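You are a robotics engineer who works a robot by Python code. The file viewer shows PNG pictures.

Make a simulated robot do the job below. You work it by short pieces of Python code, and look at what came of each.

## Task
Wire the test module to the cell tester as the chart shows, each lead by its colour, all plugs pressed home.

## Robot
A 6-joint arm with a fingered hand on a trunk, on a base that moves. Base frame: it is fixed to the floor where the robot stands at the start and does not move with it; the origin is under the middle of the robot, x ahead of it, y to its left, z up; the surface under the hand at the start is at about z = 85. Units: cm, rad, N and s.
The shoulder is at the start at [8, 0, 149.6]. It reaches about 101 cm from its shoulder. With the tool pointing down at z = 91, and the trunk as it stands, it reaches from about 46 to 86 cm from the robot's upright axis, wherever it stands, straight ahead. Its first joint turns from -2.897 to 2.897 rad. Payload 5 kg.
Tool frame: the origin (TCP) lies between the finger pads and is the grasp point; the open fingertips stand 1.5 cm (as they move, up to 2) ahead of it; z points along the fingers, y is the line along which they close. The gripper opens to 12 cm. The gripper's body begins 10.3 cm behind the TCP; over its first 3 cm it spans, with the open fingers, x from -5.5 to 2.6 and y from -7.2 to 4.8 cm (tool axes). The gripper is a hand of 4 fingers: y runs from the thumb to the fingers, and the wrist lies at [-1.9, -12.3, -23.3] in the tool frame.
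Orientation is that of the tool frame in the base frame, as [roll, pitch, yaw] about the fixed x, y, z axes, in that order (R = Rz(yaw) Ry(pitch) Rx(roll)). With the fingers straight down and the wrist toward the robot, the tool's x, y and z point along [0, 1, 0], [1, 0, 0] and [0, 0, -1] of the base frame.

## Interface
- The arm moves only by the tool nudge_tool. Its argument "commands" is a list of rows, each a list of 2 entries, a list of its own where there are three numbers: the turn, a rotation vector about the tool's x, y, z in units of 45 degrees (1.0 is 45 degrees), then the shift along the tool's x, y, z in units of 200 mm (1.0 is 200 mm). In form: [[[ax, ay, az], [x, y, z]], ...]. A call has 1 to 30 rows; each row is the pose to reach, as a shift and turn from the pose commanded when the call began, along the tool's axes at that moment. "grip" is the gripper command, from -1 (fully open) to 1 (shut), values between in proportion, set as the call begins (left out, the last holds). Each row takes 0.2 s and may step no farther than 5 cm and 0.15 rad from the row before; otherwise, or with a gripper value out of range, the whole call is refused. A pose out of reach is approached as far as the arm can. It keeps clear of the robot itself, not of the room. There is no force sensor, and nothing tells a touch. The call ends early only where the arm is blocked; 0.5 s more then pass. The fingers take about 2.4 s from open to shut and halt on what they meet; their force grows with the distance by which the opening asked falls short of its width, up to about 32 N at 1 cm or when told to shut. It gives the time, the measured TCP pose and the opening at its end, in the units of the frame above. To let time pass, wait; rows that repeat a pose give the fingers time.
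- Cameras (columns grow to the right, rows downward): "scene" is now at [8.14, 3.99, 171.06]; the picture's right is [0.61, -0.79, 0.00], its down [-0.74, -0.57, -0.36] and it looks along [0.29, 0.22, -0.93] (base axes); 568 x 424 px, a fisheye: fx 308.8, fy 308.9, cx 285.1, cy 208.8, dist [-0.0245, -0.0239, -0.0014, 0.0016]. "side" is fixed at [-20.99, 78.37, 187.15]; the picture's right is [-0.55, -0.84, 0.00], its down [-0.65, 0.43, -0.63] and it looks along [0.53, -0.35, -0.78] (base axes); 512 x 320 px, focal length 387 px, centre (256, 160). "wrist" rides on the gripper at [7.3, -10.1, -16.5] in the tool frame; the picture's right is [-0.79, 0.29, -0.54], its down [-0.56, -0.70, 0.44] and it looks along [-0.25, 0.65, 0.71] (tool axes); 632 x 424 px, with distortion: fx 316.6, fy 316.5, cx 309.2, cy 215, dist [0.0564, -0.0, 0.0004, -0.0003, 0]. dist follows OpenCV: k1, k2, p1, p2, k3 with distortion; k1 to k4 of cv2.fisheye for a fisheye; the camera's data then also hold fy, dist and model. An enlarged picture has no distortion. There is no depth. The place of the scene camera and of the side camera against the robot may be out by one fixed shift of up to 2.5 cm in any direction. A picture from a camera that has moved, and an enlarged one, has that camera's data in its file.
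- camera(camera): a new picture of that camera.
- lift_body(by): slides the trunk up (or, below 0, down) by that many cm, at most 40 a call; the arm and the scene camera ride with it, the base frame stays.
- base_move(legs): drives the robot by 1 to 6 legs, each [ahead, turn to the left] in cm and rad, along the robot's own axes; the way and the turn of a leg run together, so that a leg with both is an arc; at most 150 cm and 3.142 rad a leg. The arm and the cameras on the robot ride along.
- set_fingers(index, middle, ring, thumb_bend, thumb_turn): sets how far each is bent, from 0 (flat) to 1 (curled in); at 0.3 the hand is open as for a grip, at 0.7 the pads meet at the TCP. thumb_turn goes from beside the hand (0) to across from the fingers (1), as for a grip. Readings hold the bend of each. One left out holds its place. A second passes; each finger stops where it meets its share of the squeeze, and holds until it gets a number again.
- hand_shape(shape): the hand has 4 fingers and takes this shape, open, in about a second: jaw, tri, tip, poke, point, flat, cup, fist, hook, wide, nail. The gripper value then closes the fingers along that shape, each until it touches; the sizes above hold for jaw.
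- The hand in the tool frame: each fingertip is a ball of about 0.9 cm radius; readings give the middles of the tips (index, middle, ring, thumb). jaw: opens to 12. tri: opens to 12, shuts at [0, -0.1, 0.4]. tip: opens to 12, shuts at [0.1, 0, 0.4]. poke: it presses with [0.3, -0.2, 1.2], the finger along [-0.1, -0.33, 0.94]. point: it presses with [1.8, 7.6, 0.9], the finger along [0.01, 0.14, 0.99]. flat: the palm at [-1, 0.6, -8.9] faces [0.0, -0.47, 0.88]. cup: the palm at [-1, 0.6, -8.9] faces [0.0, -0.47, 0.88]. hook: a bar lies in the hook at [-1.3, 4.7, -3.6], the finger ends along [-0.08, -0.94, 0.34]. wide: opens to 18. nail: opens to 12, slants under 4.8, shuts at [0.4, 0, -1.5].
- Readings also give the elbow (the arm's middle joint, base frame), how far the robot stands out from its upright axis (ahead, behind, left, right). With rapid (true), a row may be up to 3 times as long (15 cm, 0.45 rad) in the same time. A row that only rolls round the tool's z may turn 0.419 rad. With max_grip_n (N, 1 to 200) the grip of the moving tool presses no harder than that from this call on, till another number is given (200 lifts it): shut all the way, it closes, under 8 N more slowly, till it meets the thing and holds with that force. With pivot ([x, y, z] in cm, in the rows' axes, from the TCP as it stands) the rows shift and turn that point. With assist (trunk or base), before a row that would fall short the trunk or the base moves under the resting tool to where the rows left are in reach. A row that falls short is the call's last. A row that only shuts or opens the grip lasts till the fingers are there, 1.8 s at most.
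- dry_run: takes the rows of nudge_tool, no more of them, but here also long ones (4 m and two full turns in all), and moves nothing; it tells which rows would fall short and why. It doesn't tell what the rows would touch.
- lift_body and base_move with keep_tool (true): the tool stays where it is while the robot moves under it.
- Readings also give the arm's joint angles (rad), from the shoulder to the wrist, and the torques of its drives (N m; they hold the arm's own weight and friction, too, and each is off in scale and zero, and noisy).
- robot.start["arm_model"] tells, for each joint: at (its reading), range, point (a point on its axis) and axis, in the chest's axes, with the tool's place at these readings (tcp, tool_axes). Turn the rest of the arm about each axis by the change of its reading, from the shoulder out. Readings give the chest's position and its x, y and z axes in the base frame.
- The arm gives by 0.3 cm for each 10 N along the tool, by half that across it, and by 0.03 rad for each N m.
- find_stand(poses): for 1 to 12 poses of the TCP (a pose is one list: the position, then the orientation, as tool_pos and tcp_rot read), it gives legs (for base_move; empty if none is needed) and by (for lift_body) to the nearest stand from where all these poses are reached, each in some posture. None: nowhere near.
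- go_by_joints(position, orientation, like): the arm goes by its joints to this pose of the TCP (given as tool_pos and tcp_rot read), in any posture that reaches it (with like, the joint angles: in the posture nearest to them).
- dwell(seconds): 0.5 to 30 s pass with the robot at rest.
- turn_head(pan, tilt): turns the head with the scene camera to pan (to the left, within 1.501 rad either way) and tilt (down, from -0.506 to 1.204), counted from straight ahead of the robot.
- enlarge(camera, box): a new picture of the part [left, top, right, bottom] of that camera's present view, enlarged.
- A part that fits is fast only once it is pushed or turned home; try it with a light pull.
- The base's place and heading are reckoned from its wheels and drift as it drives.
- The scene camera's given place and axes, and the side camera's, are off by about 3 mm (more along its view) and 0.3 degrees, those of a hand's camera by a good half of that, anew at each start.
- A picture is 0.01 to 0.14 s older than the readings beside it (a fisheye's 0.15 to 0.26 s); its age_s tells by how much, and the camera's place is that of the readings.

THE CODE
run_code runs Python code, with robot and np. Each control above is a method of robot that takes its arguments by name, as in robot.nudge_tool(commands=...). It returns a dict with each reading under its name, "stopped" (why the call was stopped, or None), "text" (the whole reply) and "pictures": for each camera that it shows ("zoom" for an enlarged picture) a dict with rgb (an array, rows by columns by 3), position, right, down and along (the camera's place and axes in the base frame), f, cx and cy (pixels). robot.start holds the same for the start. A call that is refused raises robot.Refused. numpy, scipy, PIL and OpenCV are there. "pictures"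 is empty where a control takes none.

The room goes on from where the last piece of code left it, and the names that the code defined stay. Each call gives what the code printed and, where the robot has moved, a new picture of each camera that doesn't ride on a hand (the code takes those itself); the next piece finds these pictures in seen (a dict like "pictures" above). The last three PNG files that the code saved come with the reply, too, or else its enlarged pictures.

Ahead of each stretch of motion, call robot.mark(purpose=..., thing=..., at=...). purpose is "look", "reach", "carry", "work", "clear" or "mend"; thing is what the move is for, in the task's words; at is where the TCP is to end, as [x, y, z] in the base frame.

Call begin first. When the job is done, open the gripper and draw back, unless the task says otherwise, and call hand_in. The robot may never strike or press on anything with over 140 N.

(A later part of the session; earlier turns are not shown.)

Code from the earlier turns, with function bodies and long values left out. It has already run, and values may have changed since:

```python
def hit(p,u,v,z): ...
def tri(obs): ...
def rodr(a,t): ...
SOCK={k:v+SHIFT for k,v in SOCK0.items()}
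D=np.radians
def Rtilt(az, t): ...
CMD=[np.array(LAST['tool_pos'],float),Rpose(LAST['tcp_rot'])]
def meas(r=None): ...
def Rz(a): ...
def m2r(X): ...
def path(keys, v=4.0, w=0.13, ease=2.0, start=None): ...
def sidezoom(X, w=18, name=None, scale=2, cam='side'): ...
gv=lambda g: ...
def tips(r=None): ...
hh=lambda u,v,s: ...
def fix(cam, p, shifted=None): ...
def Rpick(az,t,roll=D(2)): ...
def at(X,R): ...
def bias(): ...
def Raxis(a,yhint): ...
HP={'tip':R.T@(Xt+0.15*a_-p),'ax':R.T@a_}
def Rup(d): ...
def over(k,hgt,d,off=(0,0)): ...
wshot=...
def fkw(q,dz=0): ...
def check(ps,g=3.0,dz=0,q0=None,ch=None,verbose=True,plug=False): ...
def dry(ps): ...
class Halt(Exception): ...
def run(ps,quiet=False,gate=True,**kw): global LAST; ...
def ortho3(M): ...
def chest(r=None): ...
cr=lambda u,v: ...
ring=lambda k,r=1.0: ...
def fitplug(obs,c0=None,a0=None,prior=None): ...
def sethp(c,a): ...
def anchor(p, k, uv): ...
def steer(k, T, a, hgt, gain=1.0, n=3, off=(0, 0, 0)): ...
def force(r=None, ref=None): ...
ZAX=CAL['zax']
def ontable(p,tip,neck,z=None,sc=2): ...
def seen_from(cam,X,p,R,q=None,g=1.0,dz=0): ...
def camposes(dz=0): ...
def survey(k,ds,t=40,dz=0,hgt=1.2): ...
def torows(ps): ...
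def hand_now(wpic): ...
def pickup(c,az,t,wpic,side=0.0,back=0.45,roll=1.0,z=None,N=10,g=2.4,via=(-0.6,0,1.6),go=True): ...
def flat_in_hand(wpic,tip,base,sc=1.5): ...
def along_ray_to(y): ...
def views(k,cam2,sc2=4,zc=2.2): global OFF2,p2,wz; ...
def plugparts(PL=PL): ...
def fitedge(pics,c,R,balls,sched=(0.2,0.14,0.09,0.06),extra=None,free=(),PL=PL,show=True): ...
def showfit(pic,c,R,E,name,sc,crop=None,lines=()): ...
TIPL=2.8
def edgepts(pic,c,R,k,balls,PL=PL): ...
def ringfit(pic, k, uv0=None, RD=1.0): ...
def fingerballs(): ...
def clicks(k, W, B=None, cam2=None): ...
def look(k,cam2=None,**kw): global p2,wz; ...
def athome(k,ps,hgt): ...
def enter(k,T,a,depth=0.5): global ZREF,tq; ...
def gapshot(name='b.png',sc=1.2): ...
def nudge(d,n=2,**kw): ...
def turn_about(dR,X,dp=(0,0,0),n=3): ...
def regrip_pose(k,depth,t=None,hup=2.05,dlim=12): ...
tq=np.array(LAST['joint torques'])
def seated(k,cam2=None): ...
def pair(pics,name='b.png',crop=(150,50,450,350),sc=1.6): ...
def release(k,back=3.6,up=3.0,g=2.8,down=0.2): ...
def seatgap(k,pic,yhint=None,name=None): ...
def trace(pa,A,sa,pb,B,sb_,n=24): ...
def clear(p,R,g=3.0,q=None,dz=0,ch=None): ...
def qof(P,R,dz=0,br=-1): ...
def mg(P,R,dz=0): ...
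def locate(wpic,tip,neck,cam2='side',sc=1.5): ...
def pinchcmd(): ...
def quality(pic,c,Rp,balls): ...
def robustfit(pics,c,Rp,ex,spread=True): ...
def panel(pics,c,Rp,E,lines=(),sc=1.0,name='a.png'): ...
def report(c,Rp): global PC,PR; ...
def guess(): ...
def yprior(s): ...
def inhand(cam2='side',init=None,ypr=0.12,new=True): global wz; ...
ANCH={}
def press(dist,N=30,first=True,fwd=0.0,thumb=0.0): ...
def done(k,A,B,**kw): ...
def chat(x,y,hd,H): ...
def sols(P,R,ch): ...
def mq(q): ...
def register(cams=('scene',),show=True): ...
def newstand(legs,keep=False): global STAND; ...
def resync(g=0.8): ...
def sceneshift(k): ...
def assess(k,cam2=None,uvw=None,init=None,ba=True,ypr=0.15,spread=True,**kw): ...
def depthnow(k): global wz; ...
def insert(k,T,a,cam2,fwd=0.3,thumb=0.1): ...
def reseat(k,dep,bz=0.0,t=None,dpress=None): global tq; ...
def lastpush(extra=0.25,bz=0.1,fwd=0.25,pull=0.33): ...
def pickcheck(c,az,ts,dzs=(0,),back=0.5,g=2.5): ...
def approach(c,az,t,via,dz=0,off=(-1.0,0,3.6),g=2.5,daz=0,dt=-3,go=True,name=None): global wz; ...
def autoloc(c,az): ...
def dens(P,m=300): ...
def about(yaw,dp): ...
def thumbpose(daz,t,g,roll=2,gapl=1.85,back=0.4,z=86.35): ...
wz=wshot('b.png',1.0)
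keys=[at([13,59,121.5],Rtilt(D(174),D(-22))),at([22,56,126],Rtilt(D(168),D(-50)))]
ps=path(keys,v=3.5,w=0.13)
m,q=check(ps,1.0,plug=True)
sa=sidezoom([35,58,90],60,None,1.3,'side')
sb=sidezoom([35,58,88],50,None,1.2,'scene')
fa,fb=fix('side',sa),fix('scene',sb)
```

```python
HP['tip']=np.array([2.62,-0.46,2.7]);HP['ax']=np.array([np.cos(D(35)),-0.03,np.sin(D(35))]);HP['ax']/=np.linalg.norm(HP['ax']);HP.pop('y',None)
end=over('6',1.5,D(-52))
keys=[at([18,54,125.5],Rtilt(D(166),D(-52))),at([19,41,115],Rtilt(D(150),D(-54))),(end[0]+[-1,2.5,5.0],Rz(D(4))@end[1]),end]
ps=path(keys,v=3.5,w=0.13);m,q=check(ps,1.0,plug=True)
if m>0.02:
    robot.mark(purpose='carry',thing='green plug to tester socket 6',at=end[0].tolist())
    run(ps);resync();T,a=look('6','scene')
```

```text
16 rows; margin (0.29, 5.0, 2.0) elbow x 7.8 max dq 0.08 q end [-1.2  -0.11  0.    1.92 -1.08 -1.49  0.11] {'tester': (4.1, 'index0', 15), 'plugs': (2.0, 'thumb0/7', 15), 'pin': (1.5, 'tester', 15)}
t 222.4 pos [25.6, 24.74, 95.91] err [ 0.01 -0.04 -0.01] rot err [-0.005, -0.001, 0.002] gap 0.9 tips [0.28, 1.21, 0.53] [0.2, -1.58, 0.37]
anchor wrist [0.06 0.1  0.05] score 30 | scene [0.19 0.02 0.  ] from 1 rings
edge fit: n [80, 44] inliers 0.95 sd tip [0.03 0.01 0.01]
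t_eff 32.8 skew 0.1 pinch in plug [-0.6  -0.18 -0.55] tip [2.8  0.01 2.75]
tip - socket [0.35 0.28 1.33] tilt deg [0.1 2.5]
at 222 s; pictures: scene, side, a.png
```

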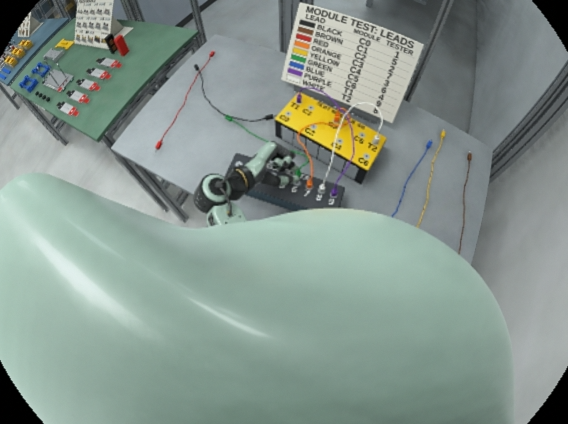

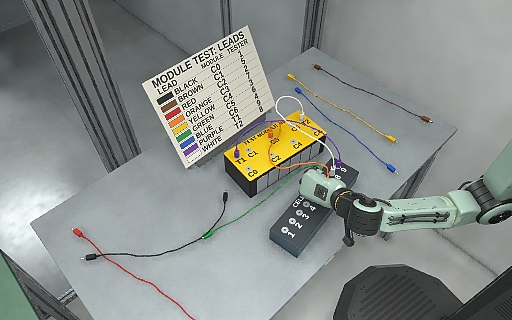

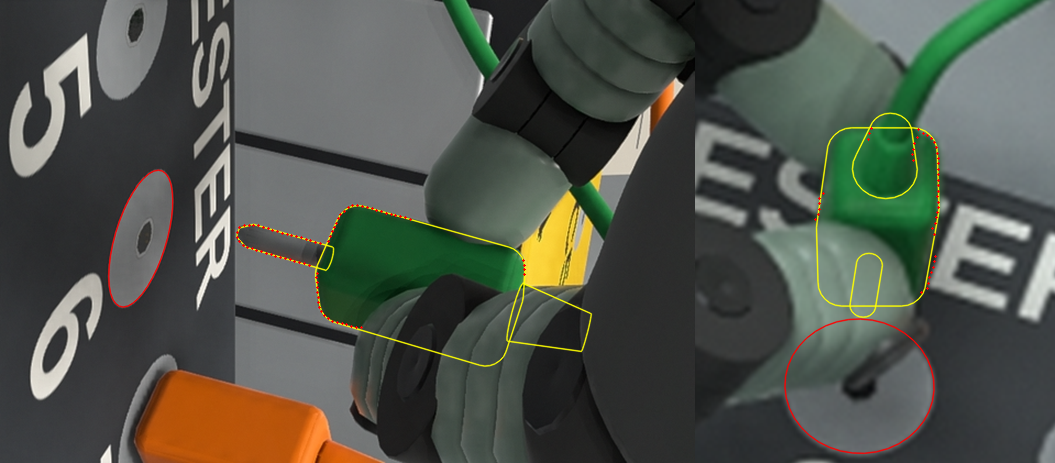

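```python
run(steer('6',T,a,0.33,n=3))
T,a=look('6','scene',spread=False)
```

```text
t 223.3 pos [25.18, 24.59, 94.79] err [-0.08 -0.04 -0.1 ] rot err [0.002, -0.003, -0.005] gap 1.03 tips [0.28, 1.21, 0.53] [0.21, -1.6, 0.23]
anchor wrist [0.13 0.22 0.1 ] score 29 | scene [0.2  0.02 0.  ] from 1 rings
edge fit: n [77, 51] inliers 0.96 sd tip [0.04 0.02 0.01]
t_eff 28.5 skew -2.9 pinch in plug [-0.48 -0.16 -0.69] tip [ 2.81 -0.16  2.55]
tip - socket [-0.32  0.    0.34] tilt deg [-4.8  1.7]
at 223 s; pictures: scene, side, a.png
```

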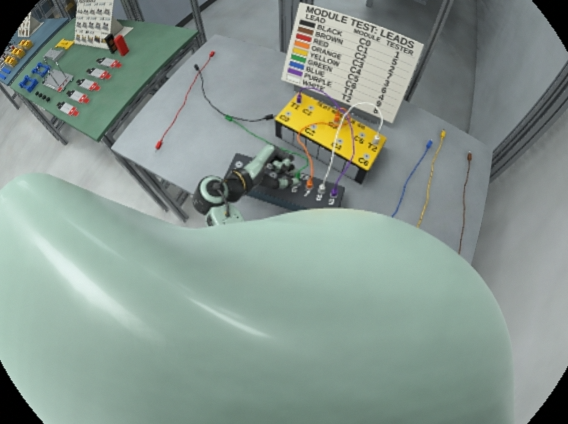

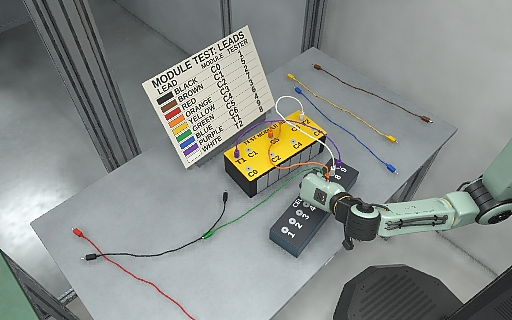

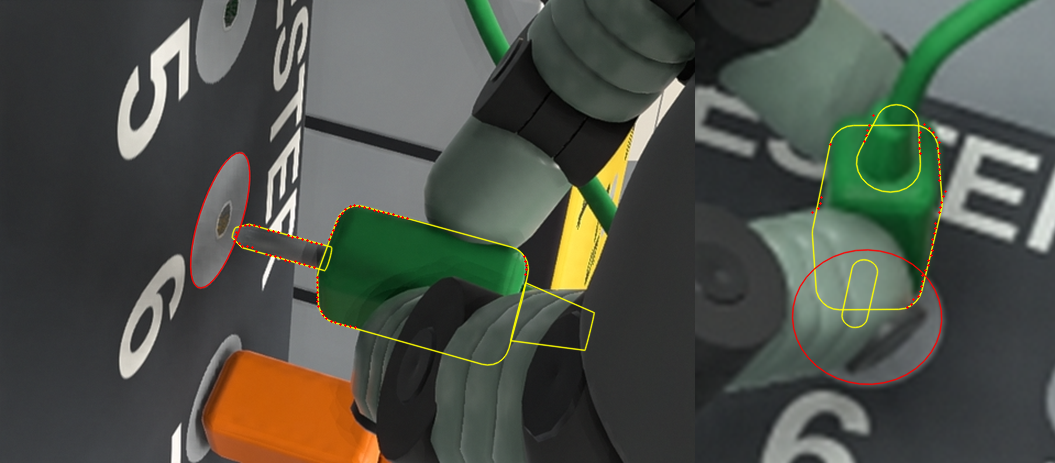

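```python
p,R=meas();X=m2r(SOCK['6'])
t=D(32.8);ax=np.array([np.cos(t),0.002,np.sin(t)]);T1=p+R@np.array([2.8,0.01,2.75]);a1=R@ax
print('propagated',T1-X,np.degrees(a1[:2]))
w=fix('wrist',wz);w['position']=w['position']+ANCH['wrist'];v=T-w['position'];v/=np.linalg.norm(v);print('ray',v,'along',(T1-T)@v,'across',(T1-T)-v*((T1-T)@v))
T2,a2=assess('6','scene',ba=False,spread=True,init=(T1-TIPL*a1,Raxis(a1,PR[:,1])))
```

```text
propagated [-0.07 -0.03  0.23] [0.22 0.19]
ray [ 0.87 -0.39 -0.3 ] along 0.25762809172432805 across [ 0.02  0.07 -0.03]
anchor wrist [0.13 0.22 0.1 ] score 29 | scene [0.2  0.02 0.  ] from 1 rings
edge fit: n [77, 52] inliers 0.96 sd tip [0.04 0.02 0.01]
t_eff 28.5 skew -2.9 pinch in plug [-0.48 -0.16 -0.69] tip [ 2.81 -0.16  2.54]
tip - socket [-0.32  0.    0.34] tilt deg [-4.8  1.7]
at 223 s; pictures: a.png
```

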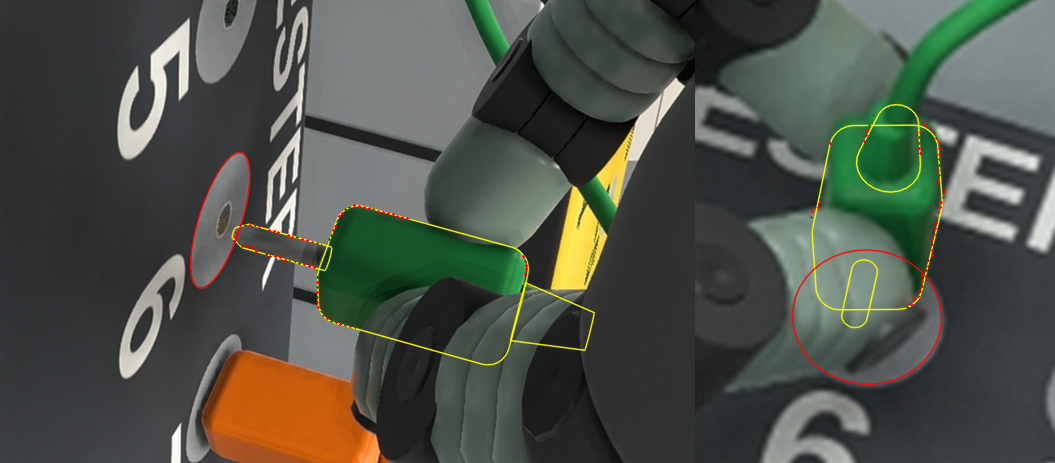

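```python
Tb=T+0.19*v;ab=a*0.25+a1*0.75;ab/=np.linalg.norm(ab);print(Tb-X)
enter('6',Tb,ab,0.55);T,a=look('6','scene',ba=False,spread=False);gapshot('b.png',1.0);
```

```text
[-0.15 -0.07  0.28]
t 225.0 pos [25.29, 24.75, 94.21] err [-0.07  0.02  0.16] rot err [0.003, 0.001, -0.006] gap 1.04 tips [0.28, 1.21, 0.53] [0.21, -1.6, 0.23]
force [-1.34  1.36  4.46]
anchor wrist [ 0.03  0.08 -0.01] score 28 | scene [0.19 0.02 0.  ] from 2 rings
edge fit: n [71, 53] inliers 0.94 sd tip [0.04 0.02 0.01]
t_eff 30.2 skew -0.7 pinch in plug [-0.65 -0.1  -0.76] tip [ 2.85 -0.11  2.77]
tip - socket [-0.03  0.04 -0.39] tilt deg [-1.5  1.4]
at 225 s; pictures: scene, side, a.png, b.png
```

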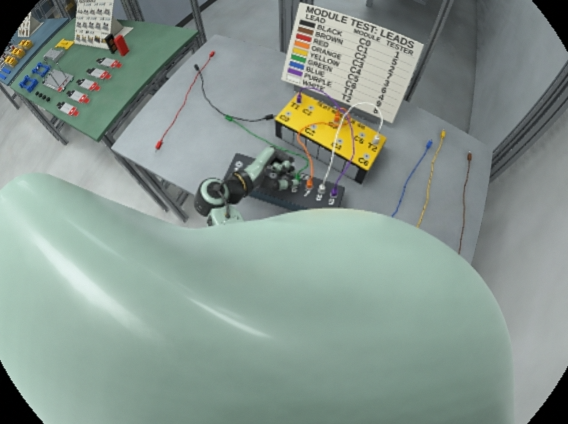

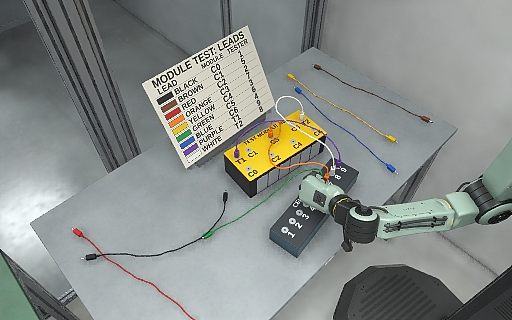

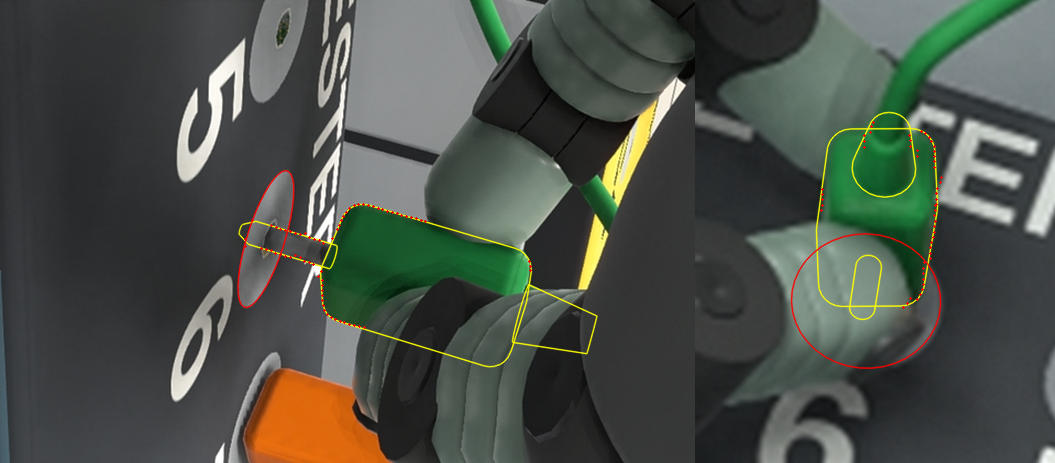

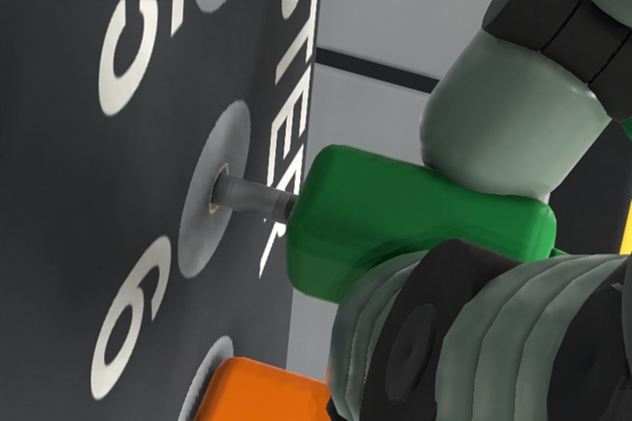

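```python
press(2.1,fwd=0.25,thumb=0.35);gapshot('b.png',1.0);depthnow('6')
```

```text
t 227.0 pos [25.04, 24.74, 92.71] err [-0.2   0.42  0.76] rot err [0.009, -0.014, -0.008] gap 0.72 tips [0.28, 1.21, 0.53] [-0.12, -1.3, 0.14]
force [-1.31  3.02 21.17]
depth 1.38 tilt [-2.6  1. ] q 35 ring 18
at 227 s; pictures: scene, side, b.png
```

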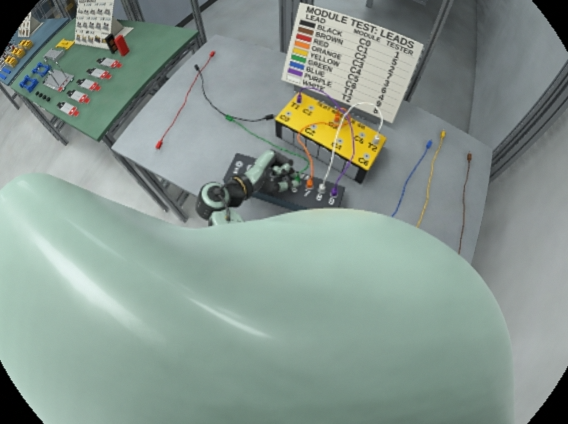

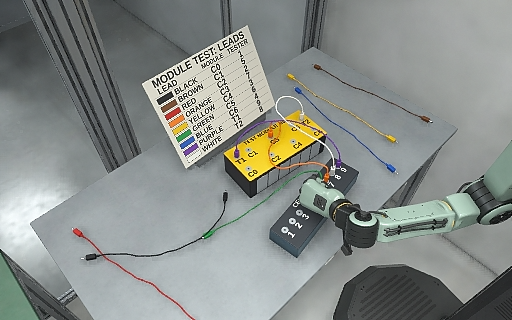

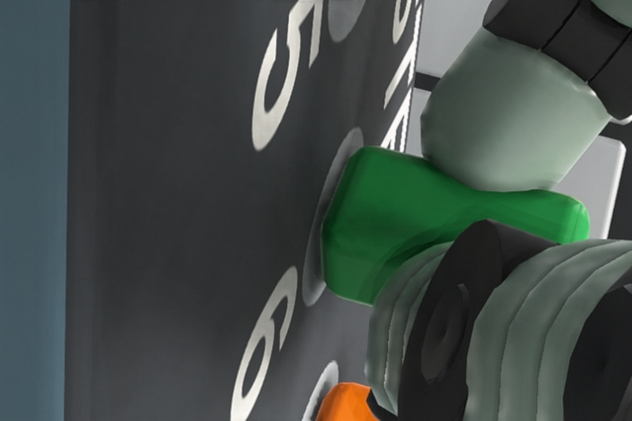

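```python
A,B=lastpush(0.15,bz=0.05,fwd=0.25)
if force(ref=tq)[2]<-0.5: done('6',A,B)
else: pair([A,B])
```

```text
t 227.5 pos [25.02, 24.66, 92.57] err [-0.22  0.34  0.77] rot err [0.01, -0.016, -0.008] gap 0.69 tips [0.28, 1.21, 0.53] [-0.18, -1.31, 0.27]
force [-0.09  4.41 21.98]
t 228.2 pos [25.07, 24.67, 92.76] err [-0.01  0.16 -0.09] rot err [0.008, -0.002, -0.005] gap 0.69 tips [0.28, 1.21, 0.53] [-0.13, -1.34, 0.26]
force [ 5.93  4.48 -0.18]
tool rose 0.19
at 228 s; pictures: scene, side, b.png
```

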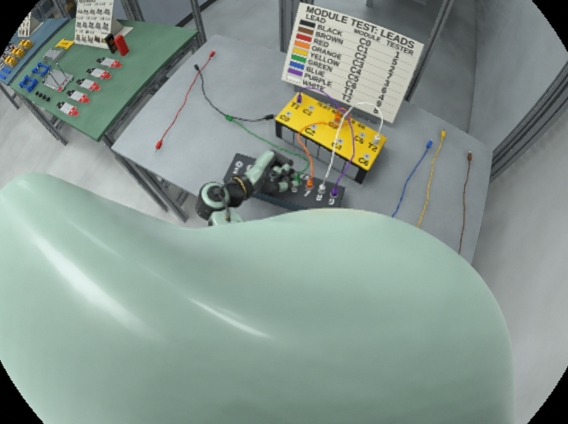

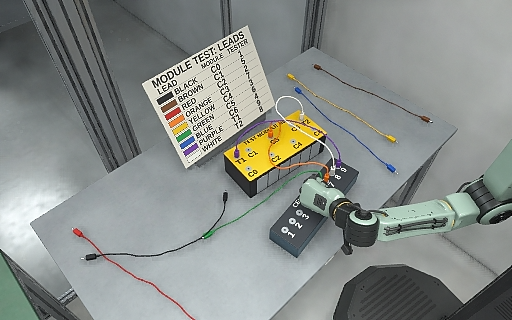

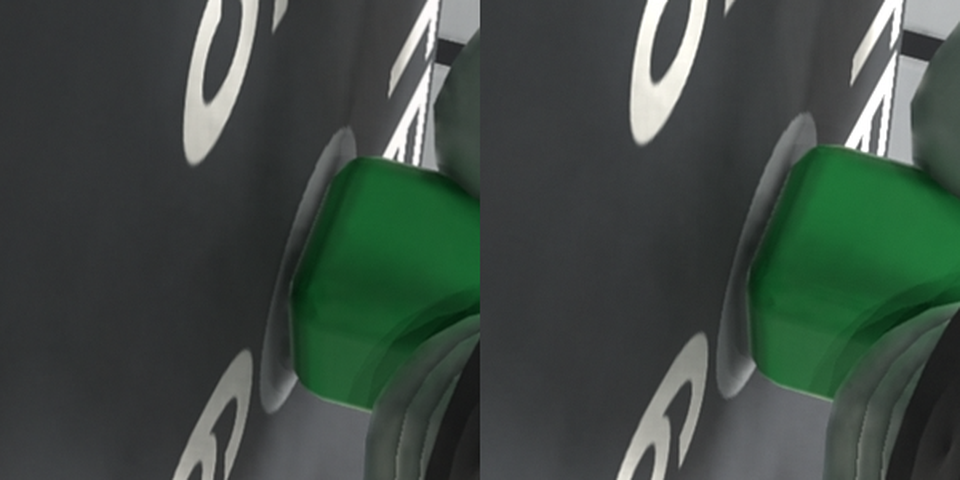

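```python
z1=meas()[0][2];nudge([0,0,0.17],1);B=gapshot(None);print('rose',meas()[0][2]-z1)
if force(ref=tq)[2]<-1: done('6',A,B,down=0.3)
else: pair([A,B])
sa=sidezoom([34,58,86],42,'b.png',1.5,'side');sb=sidezoom([34,50,86],55,'c.png',1.4,'scene')
```

```text
t 228.6 pos [25.08, 24.67, 92.8] err [-0.    0.16 -0.22] rot err [0.007, -0.001, -0.004] gap 0.68 tips [0.28, 1.21, 0.53] [-0.14, -1.31, 0.31]
force [ 2.73  4.61 -1.88]
rose 0.03999999999999204
t 230.4 pos [22.91, 27.35, 95.67] err [ 0.06  0.01 -0.05] rot err [0.003, -0.002, -0.002] gap 2.68 tips [0.13, 2.35, 0.53] [0.03, -2.38, 0.39]
6 gap -0.005 good pts 85 ring score 21 tilt [-0.2  0.9]
at 230 s; pictures: scene, side, a.png, b.png, c.png
```

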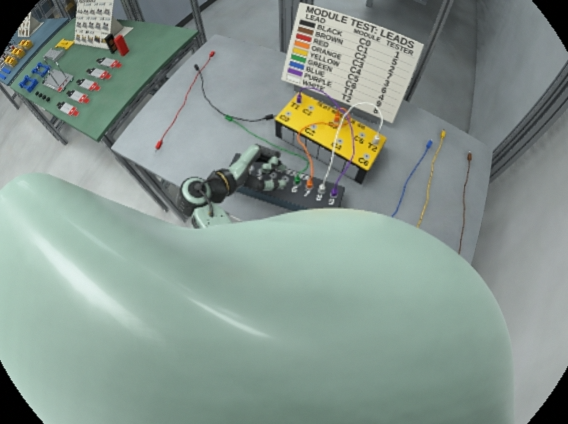

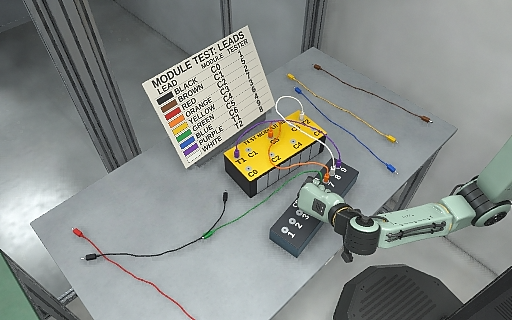

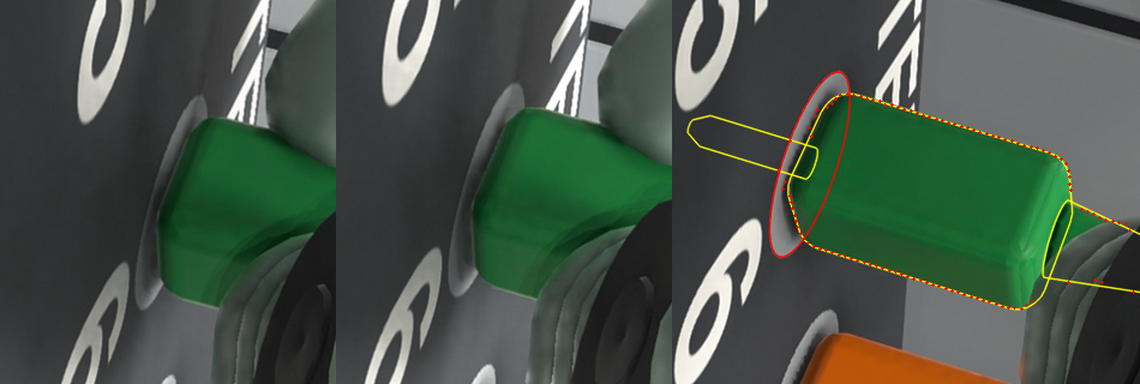

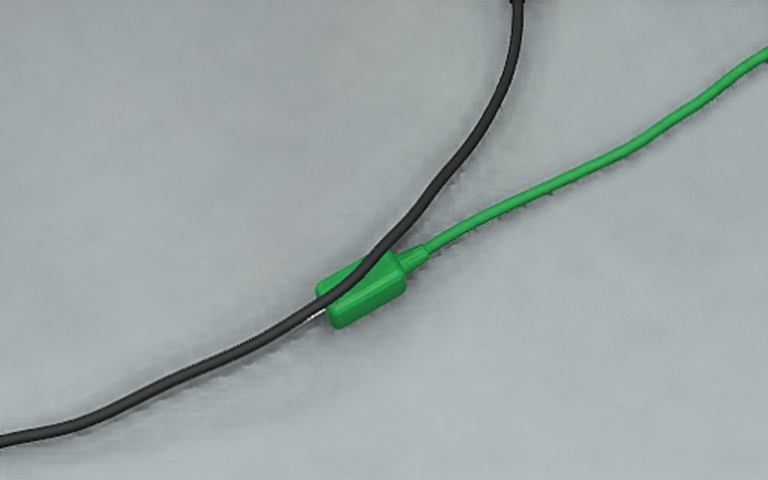

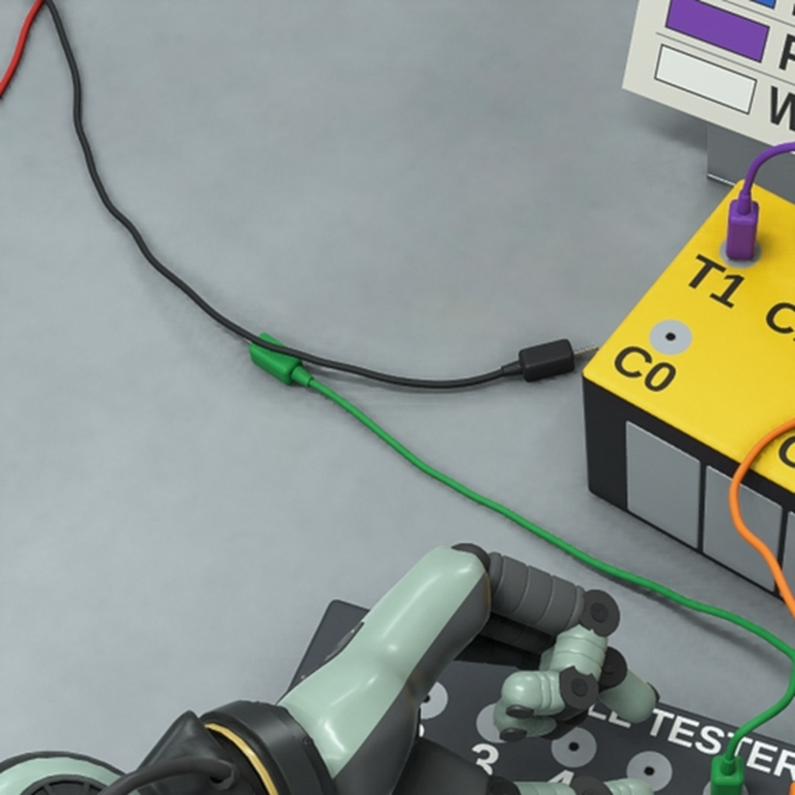

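```python
fa,fb=fix('side',sa),fix('scene',sb)
Nn=tri([(fa,*hh(427,250,1.5)),(fb,*hh(310,381,1.4))]);print(Nn)
c0=hit(fa,*hh(361,288,1.5),85.65);print(c0)
best=None
for sp in (0,20,-20,40):
    c1,R1,_,E=fitedge([fa,fb],c0,Rz(D(90))@rodr(np.array([1.,0,0]),D(sp)),None,(0.3,0.2,0.12,0.08,0.06),show=False);q=quality(fa,c1,R1,None)+quality(fb,c1,R1,None)
    if best is None or q>best[0]: best=(q,c1,R1,E)
q,c1,R1,E=best;print(q,c1,R1.round(2),np.degrees(np.arctan2(R1[1,0],R1[0,0])));panel([fa,fb],c1,R1,E)
c=c1.copy();az=np.arctan2(R1[1,0],R1[0,0]);a_=np.array([np.cos(az),np.sin(az),0]);l_=np.array([-a_[1],a_[0],0])
Bk=trace(fa,[(517,5),(513,70),(485,130),(440,182),(400,230),(350,282),(300,317),(230,357),(150,390),(60,430)],1.5,fb,[(502,372),(450,385),(400,382),(350,372),(300,357),(255,340),(200,298),(150,255),(110,208)],1.4,n=20)
print(np.c_[(m2r(Bk)-c)@a_,(m2r(Bk)-c)@l_,Bk[:,2]].round(1))
Gr=np.array([hit(fb,*hh(*uv,1.4),85.4) for uv in [(310,381),(360,415),(420,465),(500,512)]]);print(np.c_[(Gr-c)@a_,(Gr-c)@l_].round(1))
```

```text
(array([33.14, 56.57, 85.78]), array([0.04, 0.04]))
[33.21 58.99 85.65]
140 [33.22 59.   85.66] [[-0.05 -1.   -0.04]
 [ 1.   -0.05 -0.07]
 [ 0.07 -0.05  1.  ]] 93.13481642847458
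length 27.9
[[-10.   -6.   85.5]
 [ -9.1  -4.8  85.3]
 [ -8.2  -3.7  85.6]
 [ -7.   -2.8  85.7]
 [ -5.7  -2.3  85.5]
 [ -4.3  -2.   85.1]
 [ -2.9  -1.5  85.2]
 [ -1.6  -0.9  85.6]
 [ -0.3  -0.4  85.9]
 [  1.   -0.5  85.2]
 [  2.1  -0.6  84.9]
 [  2.5  -0.   86.1]
 [  3.6  -0.3  85.7]
 [  4.9  -0.7  85.2]
 [  6.3  -0.7  85.7]
 [  7.6  -0.6  86.2]
 [  9.   -0.9  86.1]
 [ 10.3  -1.1  86.2]
 [ 10.4  -0.6  87.6]
 [ 10.5  -0.1  89. ]]
[[ -2.2   0.1]
 [ -5.6   0.2]
 [-10.    0.9]
 [-15.    0.8]]
at 230 s; pictures: a.png
```

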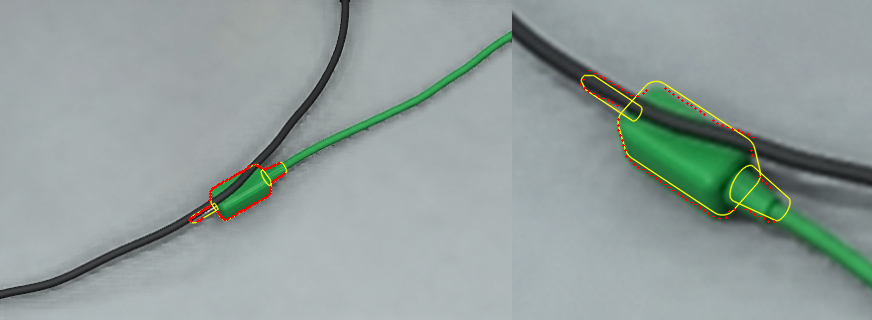

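```python
c[2]=ZAX
pickcheck(c,az,[25,30,35,40],dzs=(0,-4,-8,-12))
def pin_at(al,la,z,t,daz=0,roll=1): return at(np.r_[(c+al*a_+la*l_)[:2],z],Rpick(az+D(daz),D(t),D(roll)))
for t in (20,28,35):
    P,R=pin_at(-7,1.2,86.45,t);print(t,[(dz,round(float(mg(P,R,dz)),2)) for dz in (0,-4,-8)],{k:(round(float(v[0]),1),v[1]) for k,v in clear(P,R,2.6).items() if v[0]<4})
for dz in (0,-6):
    print(dz);survey('C5',[-45,-30,-15,0,10,20,35],t=34,dz=dz)
```

```text
t 25 [(0, 0.6), (-4, 0.59), (-8, 0.59), (-12, 0.6)] {}
t 30 [(0, 0.58), (-4, 0.57), (-8, 0.58), (-12, 0.58)] {}
t 35 [(0, 0.57), (-4, 0.56), (-8, 0.56), (-12, 0.57)] {}
t 40 [(0, 0.56), (-4, 0.55), (-8, 0.55), (-12, 0.55)] {'tester': (3.7, 'wrist0')}
20 [(0, 0.53), (-4, 0.53), (-8, 0.54)] {'module': (2.0, 'palm0'), 'table': (0.7, 'index0')}
28 [(0, 0.5), (-4, 0.5), (-8, 0.51)] {'module': (1.0, 'ring2'), 'table': (0.7, 'index0')}
35 [(0, 0.48), (-4, 0.48), (-8, 0.48)] {'module': (0.2, 'ring2'), 'tester': (3.4, 'wrist0'), 'table': (0.7, 'index0')}
0
-45 q [-0.57  0.1   0.    1.79 -0.68 -0.99 -0.46] m 0.78 elbow 14.8 side tip/neck -1.6 -1.8 scene -0.1 1.0 {'plugs': (0.5, 'index2/C3'), 'cord': (-1.8, 'thumb2/white')}
-30 q [-0.45  0.02  0.    1.89 -0.29 -0.84 -0.87] m 0.68 elbow 12.4 side tip/neck -1.9 -1.7 scene -0.8 1.0 {'plugs': (1.5, 'index2/C3'), 'cord': (-1.7, 'palm0/white')}
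-15 q [-0.3  -0.01  0.    1.92  0.21 -0.82 -1.41] m 0.65 elbow 11.5 side tip/neck -0.5 -1.1 scene -2.2 0.1 {'plugs': (1.7, 'thumb0/T2'), 'cord': (-1.8, 'palm0/white')}
0 q [-0.14  0.02  0.    1.89  0.64 -0.98 -1.86] m 0.68 elbow 12.8 side tip/neck -0.7 -0.9 scene -1.8 -0.7 {'plugs': (1.2, 'thumb0/T2'), 'cord': (-0.6, 'middle2/white')}
10 q [-0.06  0.07  0.    1.83  0.83 -1.14 -2.08] m 0.74 elbow 14.8 side tip/neck -0.6 -0.6 scene -1.4 -1.0 {'plugs': (0.8, 'thumb0/T2'), 'cord': (-1.1, 'palm0/purple')}
20 q [ 0.01  0.14  0.    1.75  0.96 -1.31 -2.24] m 0.70 elbow 17.5 side tip/neck -0.2 -0.6 scene -0.9 -1.1 {'plugs': (0.2, 'thumb0/T2'), 'cord': (-1.3, 'palm0/purple')}
35 q [ 0.07  0.26  0.    1.58  1.08 -1.55 -2.44] m 0.46 elbow 22.3 side tip/neck 0.2 0.6 scene -0.5 -1.2 {'plugs': (-0.6, 'thumb0/T2'), 'cord': (-0.4, 'index2/purple')}
-6
-45 q [-0.57  0.15  0.    1.92 -0.62 -1.13 -0.58] m 0.65 elbow 16.2 side tip/neck -1.6 -1.8 scene 0.0 1.0 {'plugs': (0.5, 'index2/C3'), 'cord': (-1.8, 'thumb2/white')}
-30 q [-0.45  0.07  0.    2.02 -0.26 -1.01 -0.93] m 0.55 elbow 14.0 side tip/neck -1.9 -1.7 scene -0.7 1.0 {'plugs': (1.5, 'index2/C3'), 'cord': (-1.7, 'palm0/white')}
-15 q [-0.3   0.04  0.    2.05  0.18 -1.   -1.36] m 0.52 elbow 13.3 side tip/neck -0.5 -1.1 scene -2.6 -0.5 {'plugs': (1.7, 'thumb0/T2'), 'cord': (-1.8, 'palm0/white')}
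0 q [-0.14  0.07  0.    2.02  0.58 -1.13 -1.75] m 0.55 elbow 14.6 side tip/neck -0.7 -0.9 scene -2.1 -1.2 {'plugs': (1.2, 'thumb0/T2'), 'cord': (-0.6, 'middle2/white')}
10 q [-0.06  0.12  0.    1.96  0.78 -1.26 -1.94] m 0.61 elbow 16.6 side tip/neck -0.6 -0.6 scene -0.9 -1.5 {'plugs': (0.8, 'thumb0/T2'), 'cord': (-1.1, 'palm0/purple')}
20 q [ 0.01  0.18  0.    1.87  0.93 -1.41 -2.1 ] m 0.60 elbow 19.1 side tip/neck -0.2 -0.6 scene -0.9 -1.5 {'plugs': (0.2, 'thumb0/T2'), 'cord': (-1.3, 'palm0/purple')}
35 q [ 0.07  0.3   0.    1.71  1.09 -1.63 -2.3 ] m 0.38 elbow 23.7 side tip/neck 0.2 0.6 scene -0.5 -1.6 {'plugs': (-0.6, 'thumb0/T2'), 'cord': (-0.4, 'index2/purple')}
at 230 s; pictures: none, as the robot has not moved
```

```python
sa=sidezoom([43,24,99],52,'a.png',1.9,'side');sb=sidezoom([42,24,99],62,'b.png',1.7,'scene')
```

```text
at 230 s; pictures: a.png, b.png
```

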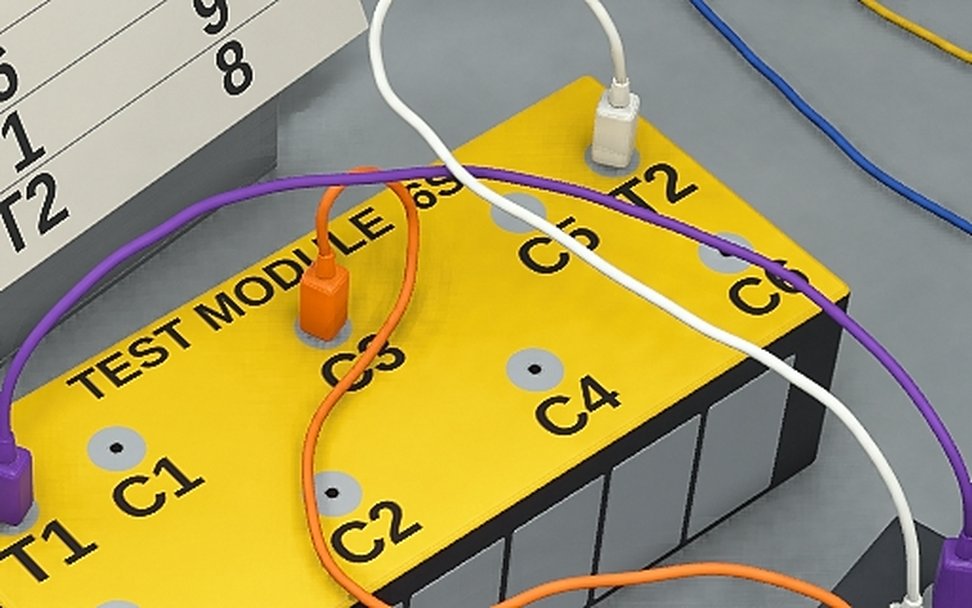

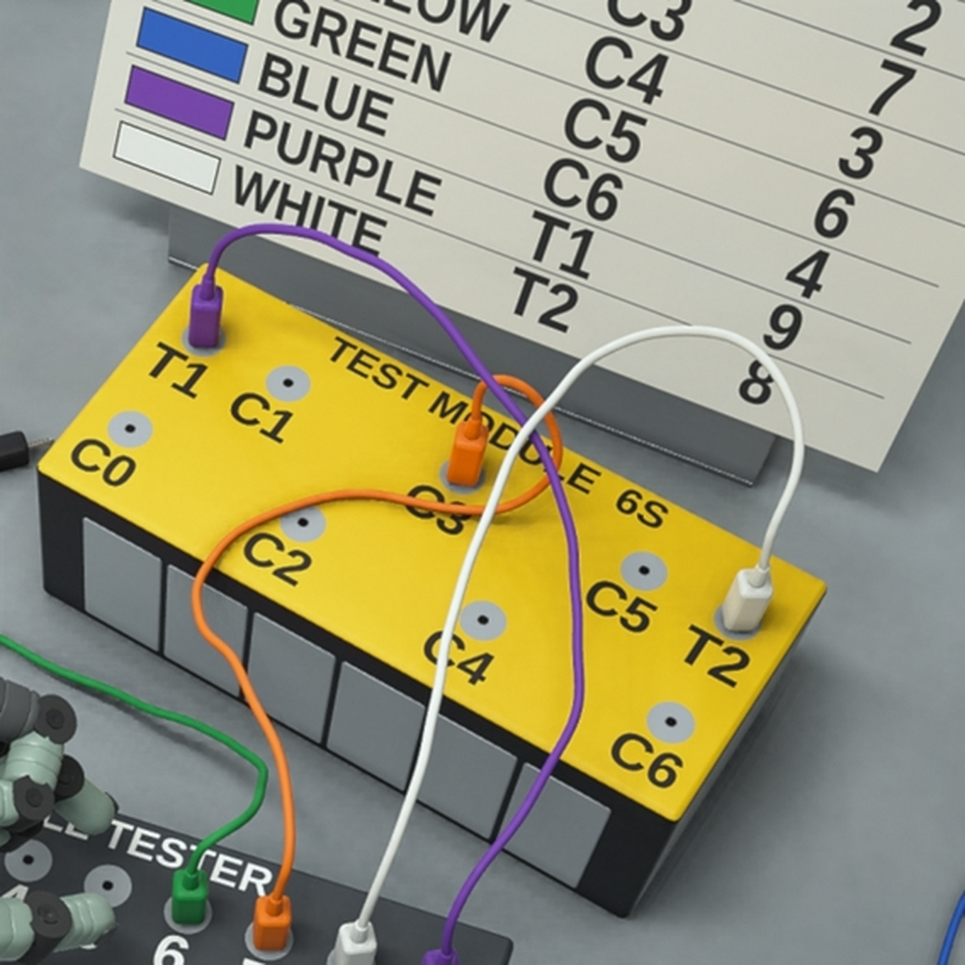

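```python
hov=pin_at(-7,1.3,89.3,20)
via=[at([21,32,101],Rtilt(D(122),D(-42))),at([27,46,99],Rtilt(D(102),D(0)))]
ps=path(via+[hov],v=4.5,w=0.14);m,q=check(ps,2.5)
if m>0.02:
    robot.mark(purpose='reach',thing='green lead, free plug',at=(c+[0,0,1]).tolist())
    run(ps,grip=gv(2.5));resync()
    wz=sidezoom(c-2*a_+[0,0,1],130,'a.png',1.4,cam='wrist');print(((tips()[[0,3]]-c)@np.c_[a_,l_,[0,0,1]]).round(2))
```

```text
13 rows; margin (0.2, 5.0, 3.0) elbow x 8.6 max dq 0.19 q end [-0.97  0.3   0.    1.42 -0.38 -1.08  1.11] {'module': (3.1, 'ring2', 12), 'tester': (4.7, 'index0', 0), 'table': (3.5, 'index0', 12), 'plugs': (3.6, 'index0/6', 0)}
t 233.5 pos [32.39, 51.49, 89.94] err [ 0.04 -0.28  0.25] rot err [0.001, 0.0, -0.001] gap 2.41 tips [0.16, 2.18, 0.52] [0.08, -2.26, 0.42]
[[-7.12 -0.95  3.97]
 [-7.23  3.49  3.96]]
at 234 s; pictures: scene, side, a.png
```

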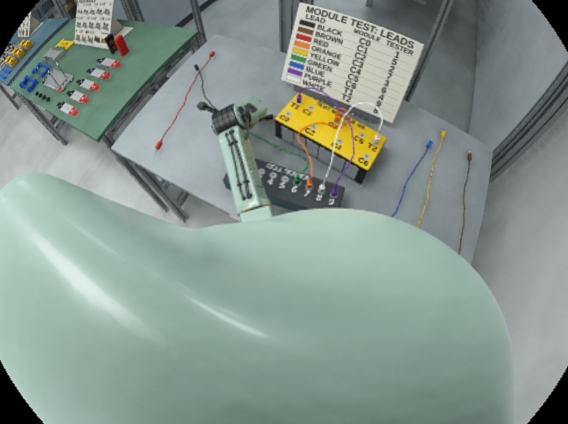

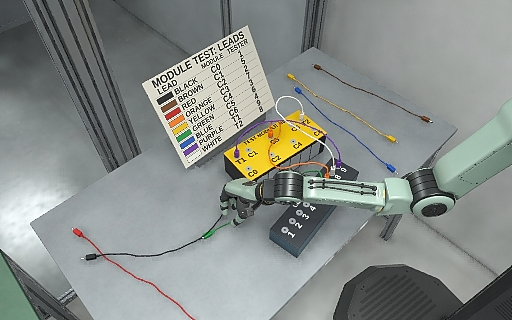

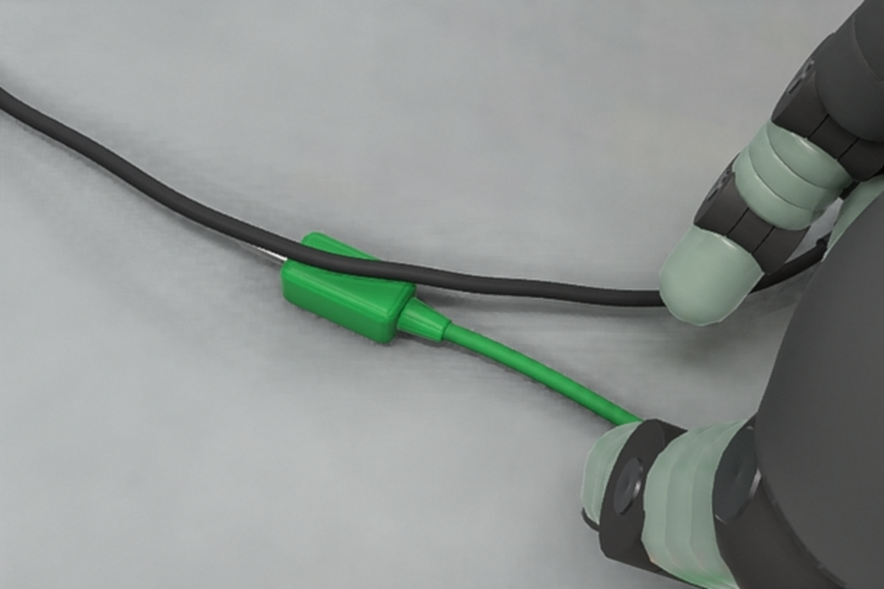

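```python
w=fix('wrist',wz);M=np.c_[a_,l_,[0,0,1]]
c1,R1,_,E=fitedge([w],c,Rz(az),fingerballs(),(0.25,0.15,0.09,0.06),extra=lambda c,R:[R[2,0]/0.03,R[2,1]/0.05,(c[2]-ZAX)/0.01]);print(c1,np.degrees(np.arctan2(R1[1,0],R1[0,0])),c)
for uv in [(100,155),(200,213),(290,249),(380,270),(450,281),(520,288),(590,295),(655,299),(780,276),(820,250)]:
    print(uv,[((hit(w,*hh(*uv,1.4),z)-c1)@M)[:2].round(1).tolist() for z in (85.3,86,86.5)])
for uv in [(450,331),(540,371),(630,419)]: print('green',((hit(w,*hh(*uv,1.4),85.5)-c1)@M)[:2].round(1))
for uv in [(300,357),(350,372),(400,382),(450,385),(500,373)]: print('scene',[((hit(fb,*hh(*uv,1.4),z)-c)@M)[:2].round(1).tolist() for z in (85.3,86,86.5)])
```

```text
edge fit: n [149] inliers 1.00 sd tip [0.03 0.01 0.05]
[33.05 59.03 85.57] 88.01591443181005 [33.22 59.   85.58]
(100, 155) [[6.7, -0.9], [6.3, -0.5], [6.0, -0.2]]
(200, 213) [[3.9, -0.5], [3.6, -0.1], [3.4, 0.2]]
(290, 249) [[1.7, -0.5], [1.5, -0.1], [1.3, 0.2]]
(380, 270) [[-0.3, -0.8], [-0.5, -0.5], [-0.6, -0.2]]
(450, 281) [[-1.9, -1.3], [-2.0, -0.9], [-2.1, -0.6]]
(520, 288) [[-3.4, -1.8], [-3.5, -1.4], [-3.6, -1.1]]
(590, 295) [[-5.0, -2.3], [-5.0, -1.9], [-5.0, -1.6]]
(655, 299) [[-6.5, -2.9], [-6.4, -2.5], [-6.4, -2.1]]
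(780, 276) [[-9.2, -5.0], [-9.1, -4.5], [-9.0, -4.1]]
(820, 250) [[-10.0, -6.3], [-9.9, -5.7], [-9.8, -5.3]]
green [-2.5  0. ]
green [-4.7  0.1]
green [-6.9  0.4]
scene [[-0.8, -0.9], [-1.2, -0.5], [-1.5, -0.3]]
scene [[-3.5, -1.6], [-3.9, -1.3], [-4.2, -1.0]]
scene [[-6.0, -2.6], [-6.4, -2.3], [-6.7, -2.0]]
scene [[-8.2, -4.0], [-8.6, -3.6], [-8.9, -3.3]]
scene [[-9.9, -6.1], [-10.2, -5.7], [-10.5, -5.4]]
at 234 s; pictures: none, as the robot has not moved
```

```python
c=c1.copy();b=(hand_now(wz)[0]-CMD[0])*0.6
k1=pin_at(-6.8,1.2,86.45,21)
az=np.arctan2(R1[1,0],R1[0,0]);a_=np.array([np.cos(az),np.sin(az),0]);l_=np.array([-a_[1],a_[0],0])
k2=pin_at(-3.3,-0.25,86.33,29);k3=pin_at(-0.6,-0.05,86.25,36,roll=1.5)
ps=path([(k1[0]-b+[0,0,0.6],k1[1]),(k1[0]-b+0.6*a_,k1[1]),(k2[0]-b,k2[1]),(k3[0]-b,k3[1])],v=1.3,w=0.09);m,q=check(ps,2.5)
run(ps);print(((tips()[[0,3]]-c)@np.c_[a_,l_,[0,0,1]]).round(2))
wz=wshot('b.png',1.0);sidezoom(c,42,'c.png',1.2,'side');
```

```text
10 rows; margin (0.93, 5.0, 0.0) elbow x 16.7 max dq 0.10 q end [-1.    0.36  0.    1.14 -0.48 -0.71  1.49] {'module': (2.3, 'ring2', 2), 'tester': (4.3, 'wrist0', 9), 'table': (0.5, 'thumb0', 9)}
t 236.0 pos [33.24, 58.39, 86.59] err [ 0.13  0.18 -0.  ] rot err [0.001, -0.0, -0.001] gap 2.41 tips [0.16, 2.18, 0.52] [0.04, -2.18, 0.39]
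[[-0.2  -2.4   0.75]
 [-0.37  1.96  0.67]]
at 236 s; pictures: scene, side, b.png, c.png
```

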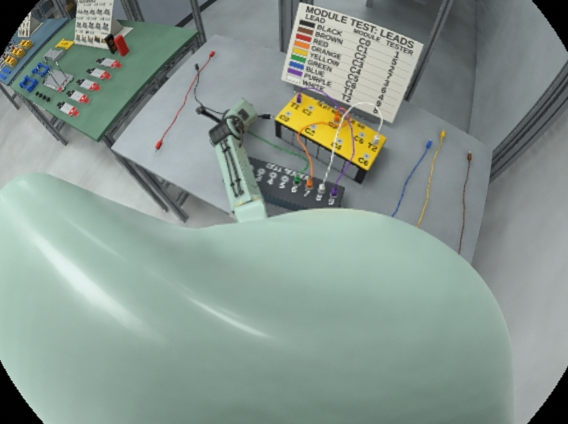

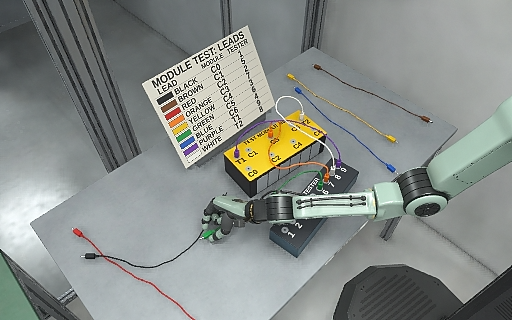

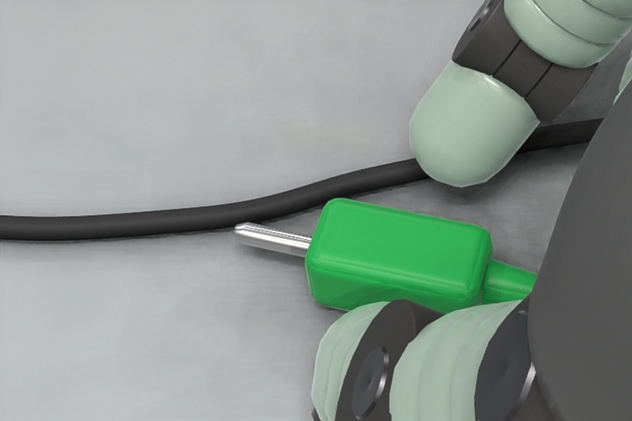

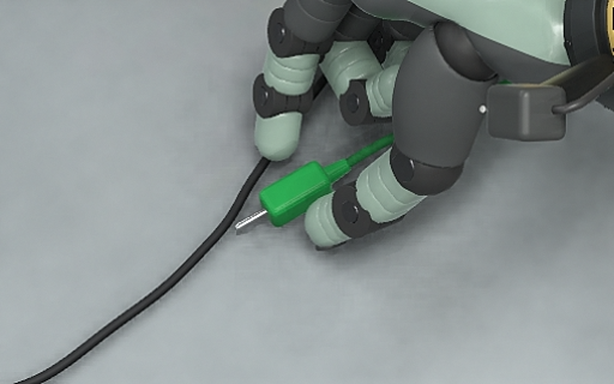

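```python
c,az=locate(wz,(236,232),(540,292),cam2=None,sc=1.0)
c,az=autoloc(c,az%(2*np.pi))
a_=np.array([np.cos(az),np.sin(az),0]);l_=np.array([-a_[1],a_[0],0]);print(((tips()[[0,3]]-c)@np.c_[a_,l_,[0,0,1]]).round(2))
G=c-0.55*a_;G[2]=86.27
b=(hand_now(wz)[0]-CMD[0])
k=at(G-b,Rpick(az,D(36),D(1.5)));print(k[0]-CMD[0])
run(path([k],v=1.5,w=0.1,ease=1));print(((tips()[[0,3]]-c)@np.c_[a_,l_,[0,0,1]]).round(2));run([(CMD[0],CMD[1])],grip=1,max_grip_n=10)
t=D(36);HP['ax']=np.array([np.cos(t),0,np.sin(t)]);HP['tip']=np.array([0.15,-0.2,0.42])+0.6*np.array([-np.sin(t),0,np.cos(t)])+3.3*HP['ax'];HP.pop('y',None)
inhand('side')
```

```text
centre [33.06 59.16 85.58] az 91.6 len 4.92
wrist fit [33.03 59.06 85.57] az 89.0 96
plug at [33.03 59.06 85.57] az 88.8 q 75 moved [-0.  0.  0.]
[[-0.26 -2.42  0.75]
 [-0.37  1.94  0.67]]
[-0.16 -0.09  0.02]
t 236.7 pos [33.05, 58.34, 86.56] err [ 0.1   0.22 -0.06] rot err [0.002, 0.001, -0.004] gap 2.45 tips [0.16, 2.18, 0.52] [-0.04, -2.16, 0.22]
[[-0.29 -2.23  0.72]
 [-0.62  2.12  0.73]]
t 238.2 pos [33.02, 58.33, 86.53] err [ 0.07  0.21 -0.09] rot err [0.002, 0.002, -0.005] gap 0.87 tips [0.42, 1.18, 0.44] [0.08, -1.62, 0.3]
edge fit: n [67, 85] inliers 0.84 sd tip [0.03 0.01 0.05]
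centre [32.89 58.97 85.69] elev -2.1
t_eff 38.0 skew -5.9 pinch in plug [-0.23 -0.15 -0.67] tip [ 2.21 -0.45  2.77]
at 238 s; pictures: scene, side, a.png
```

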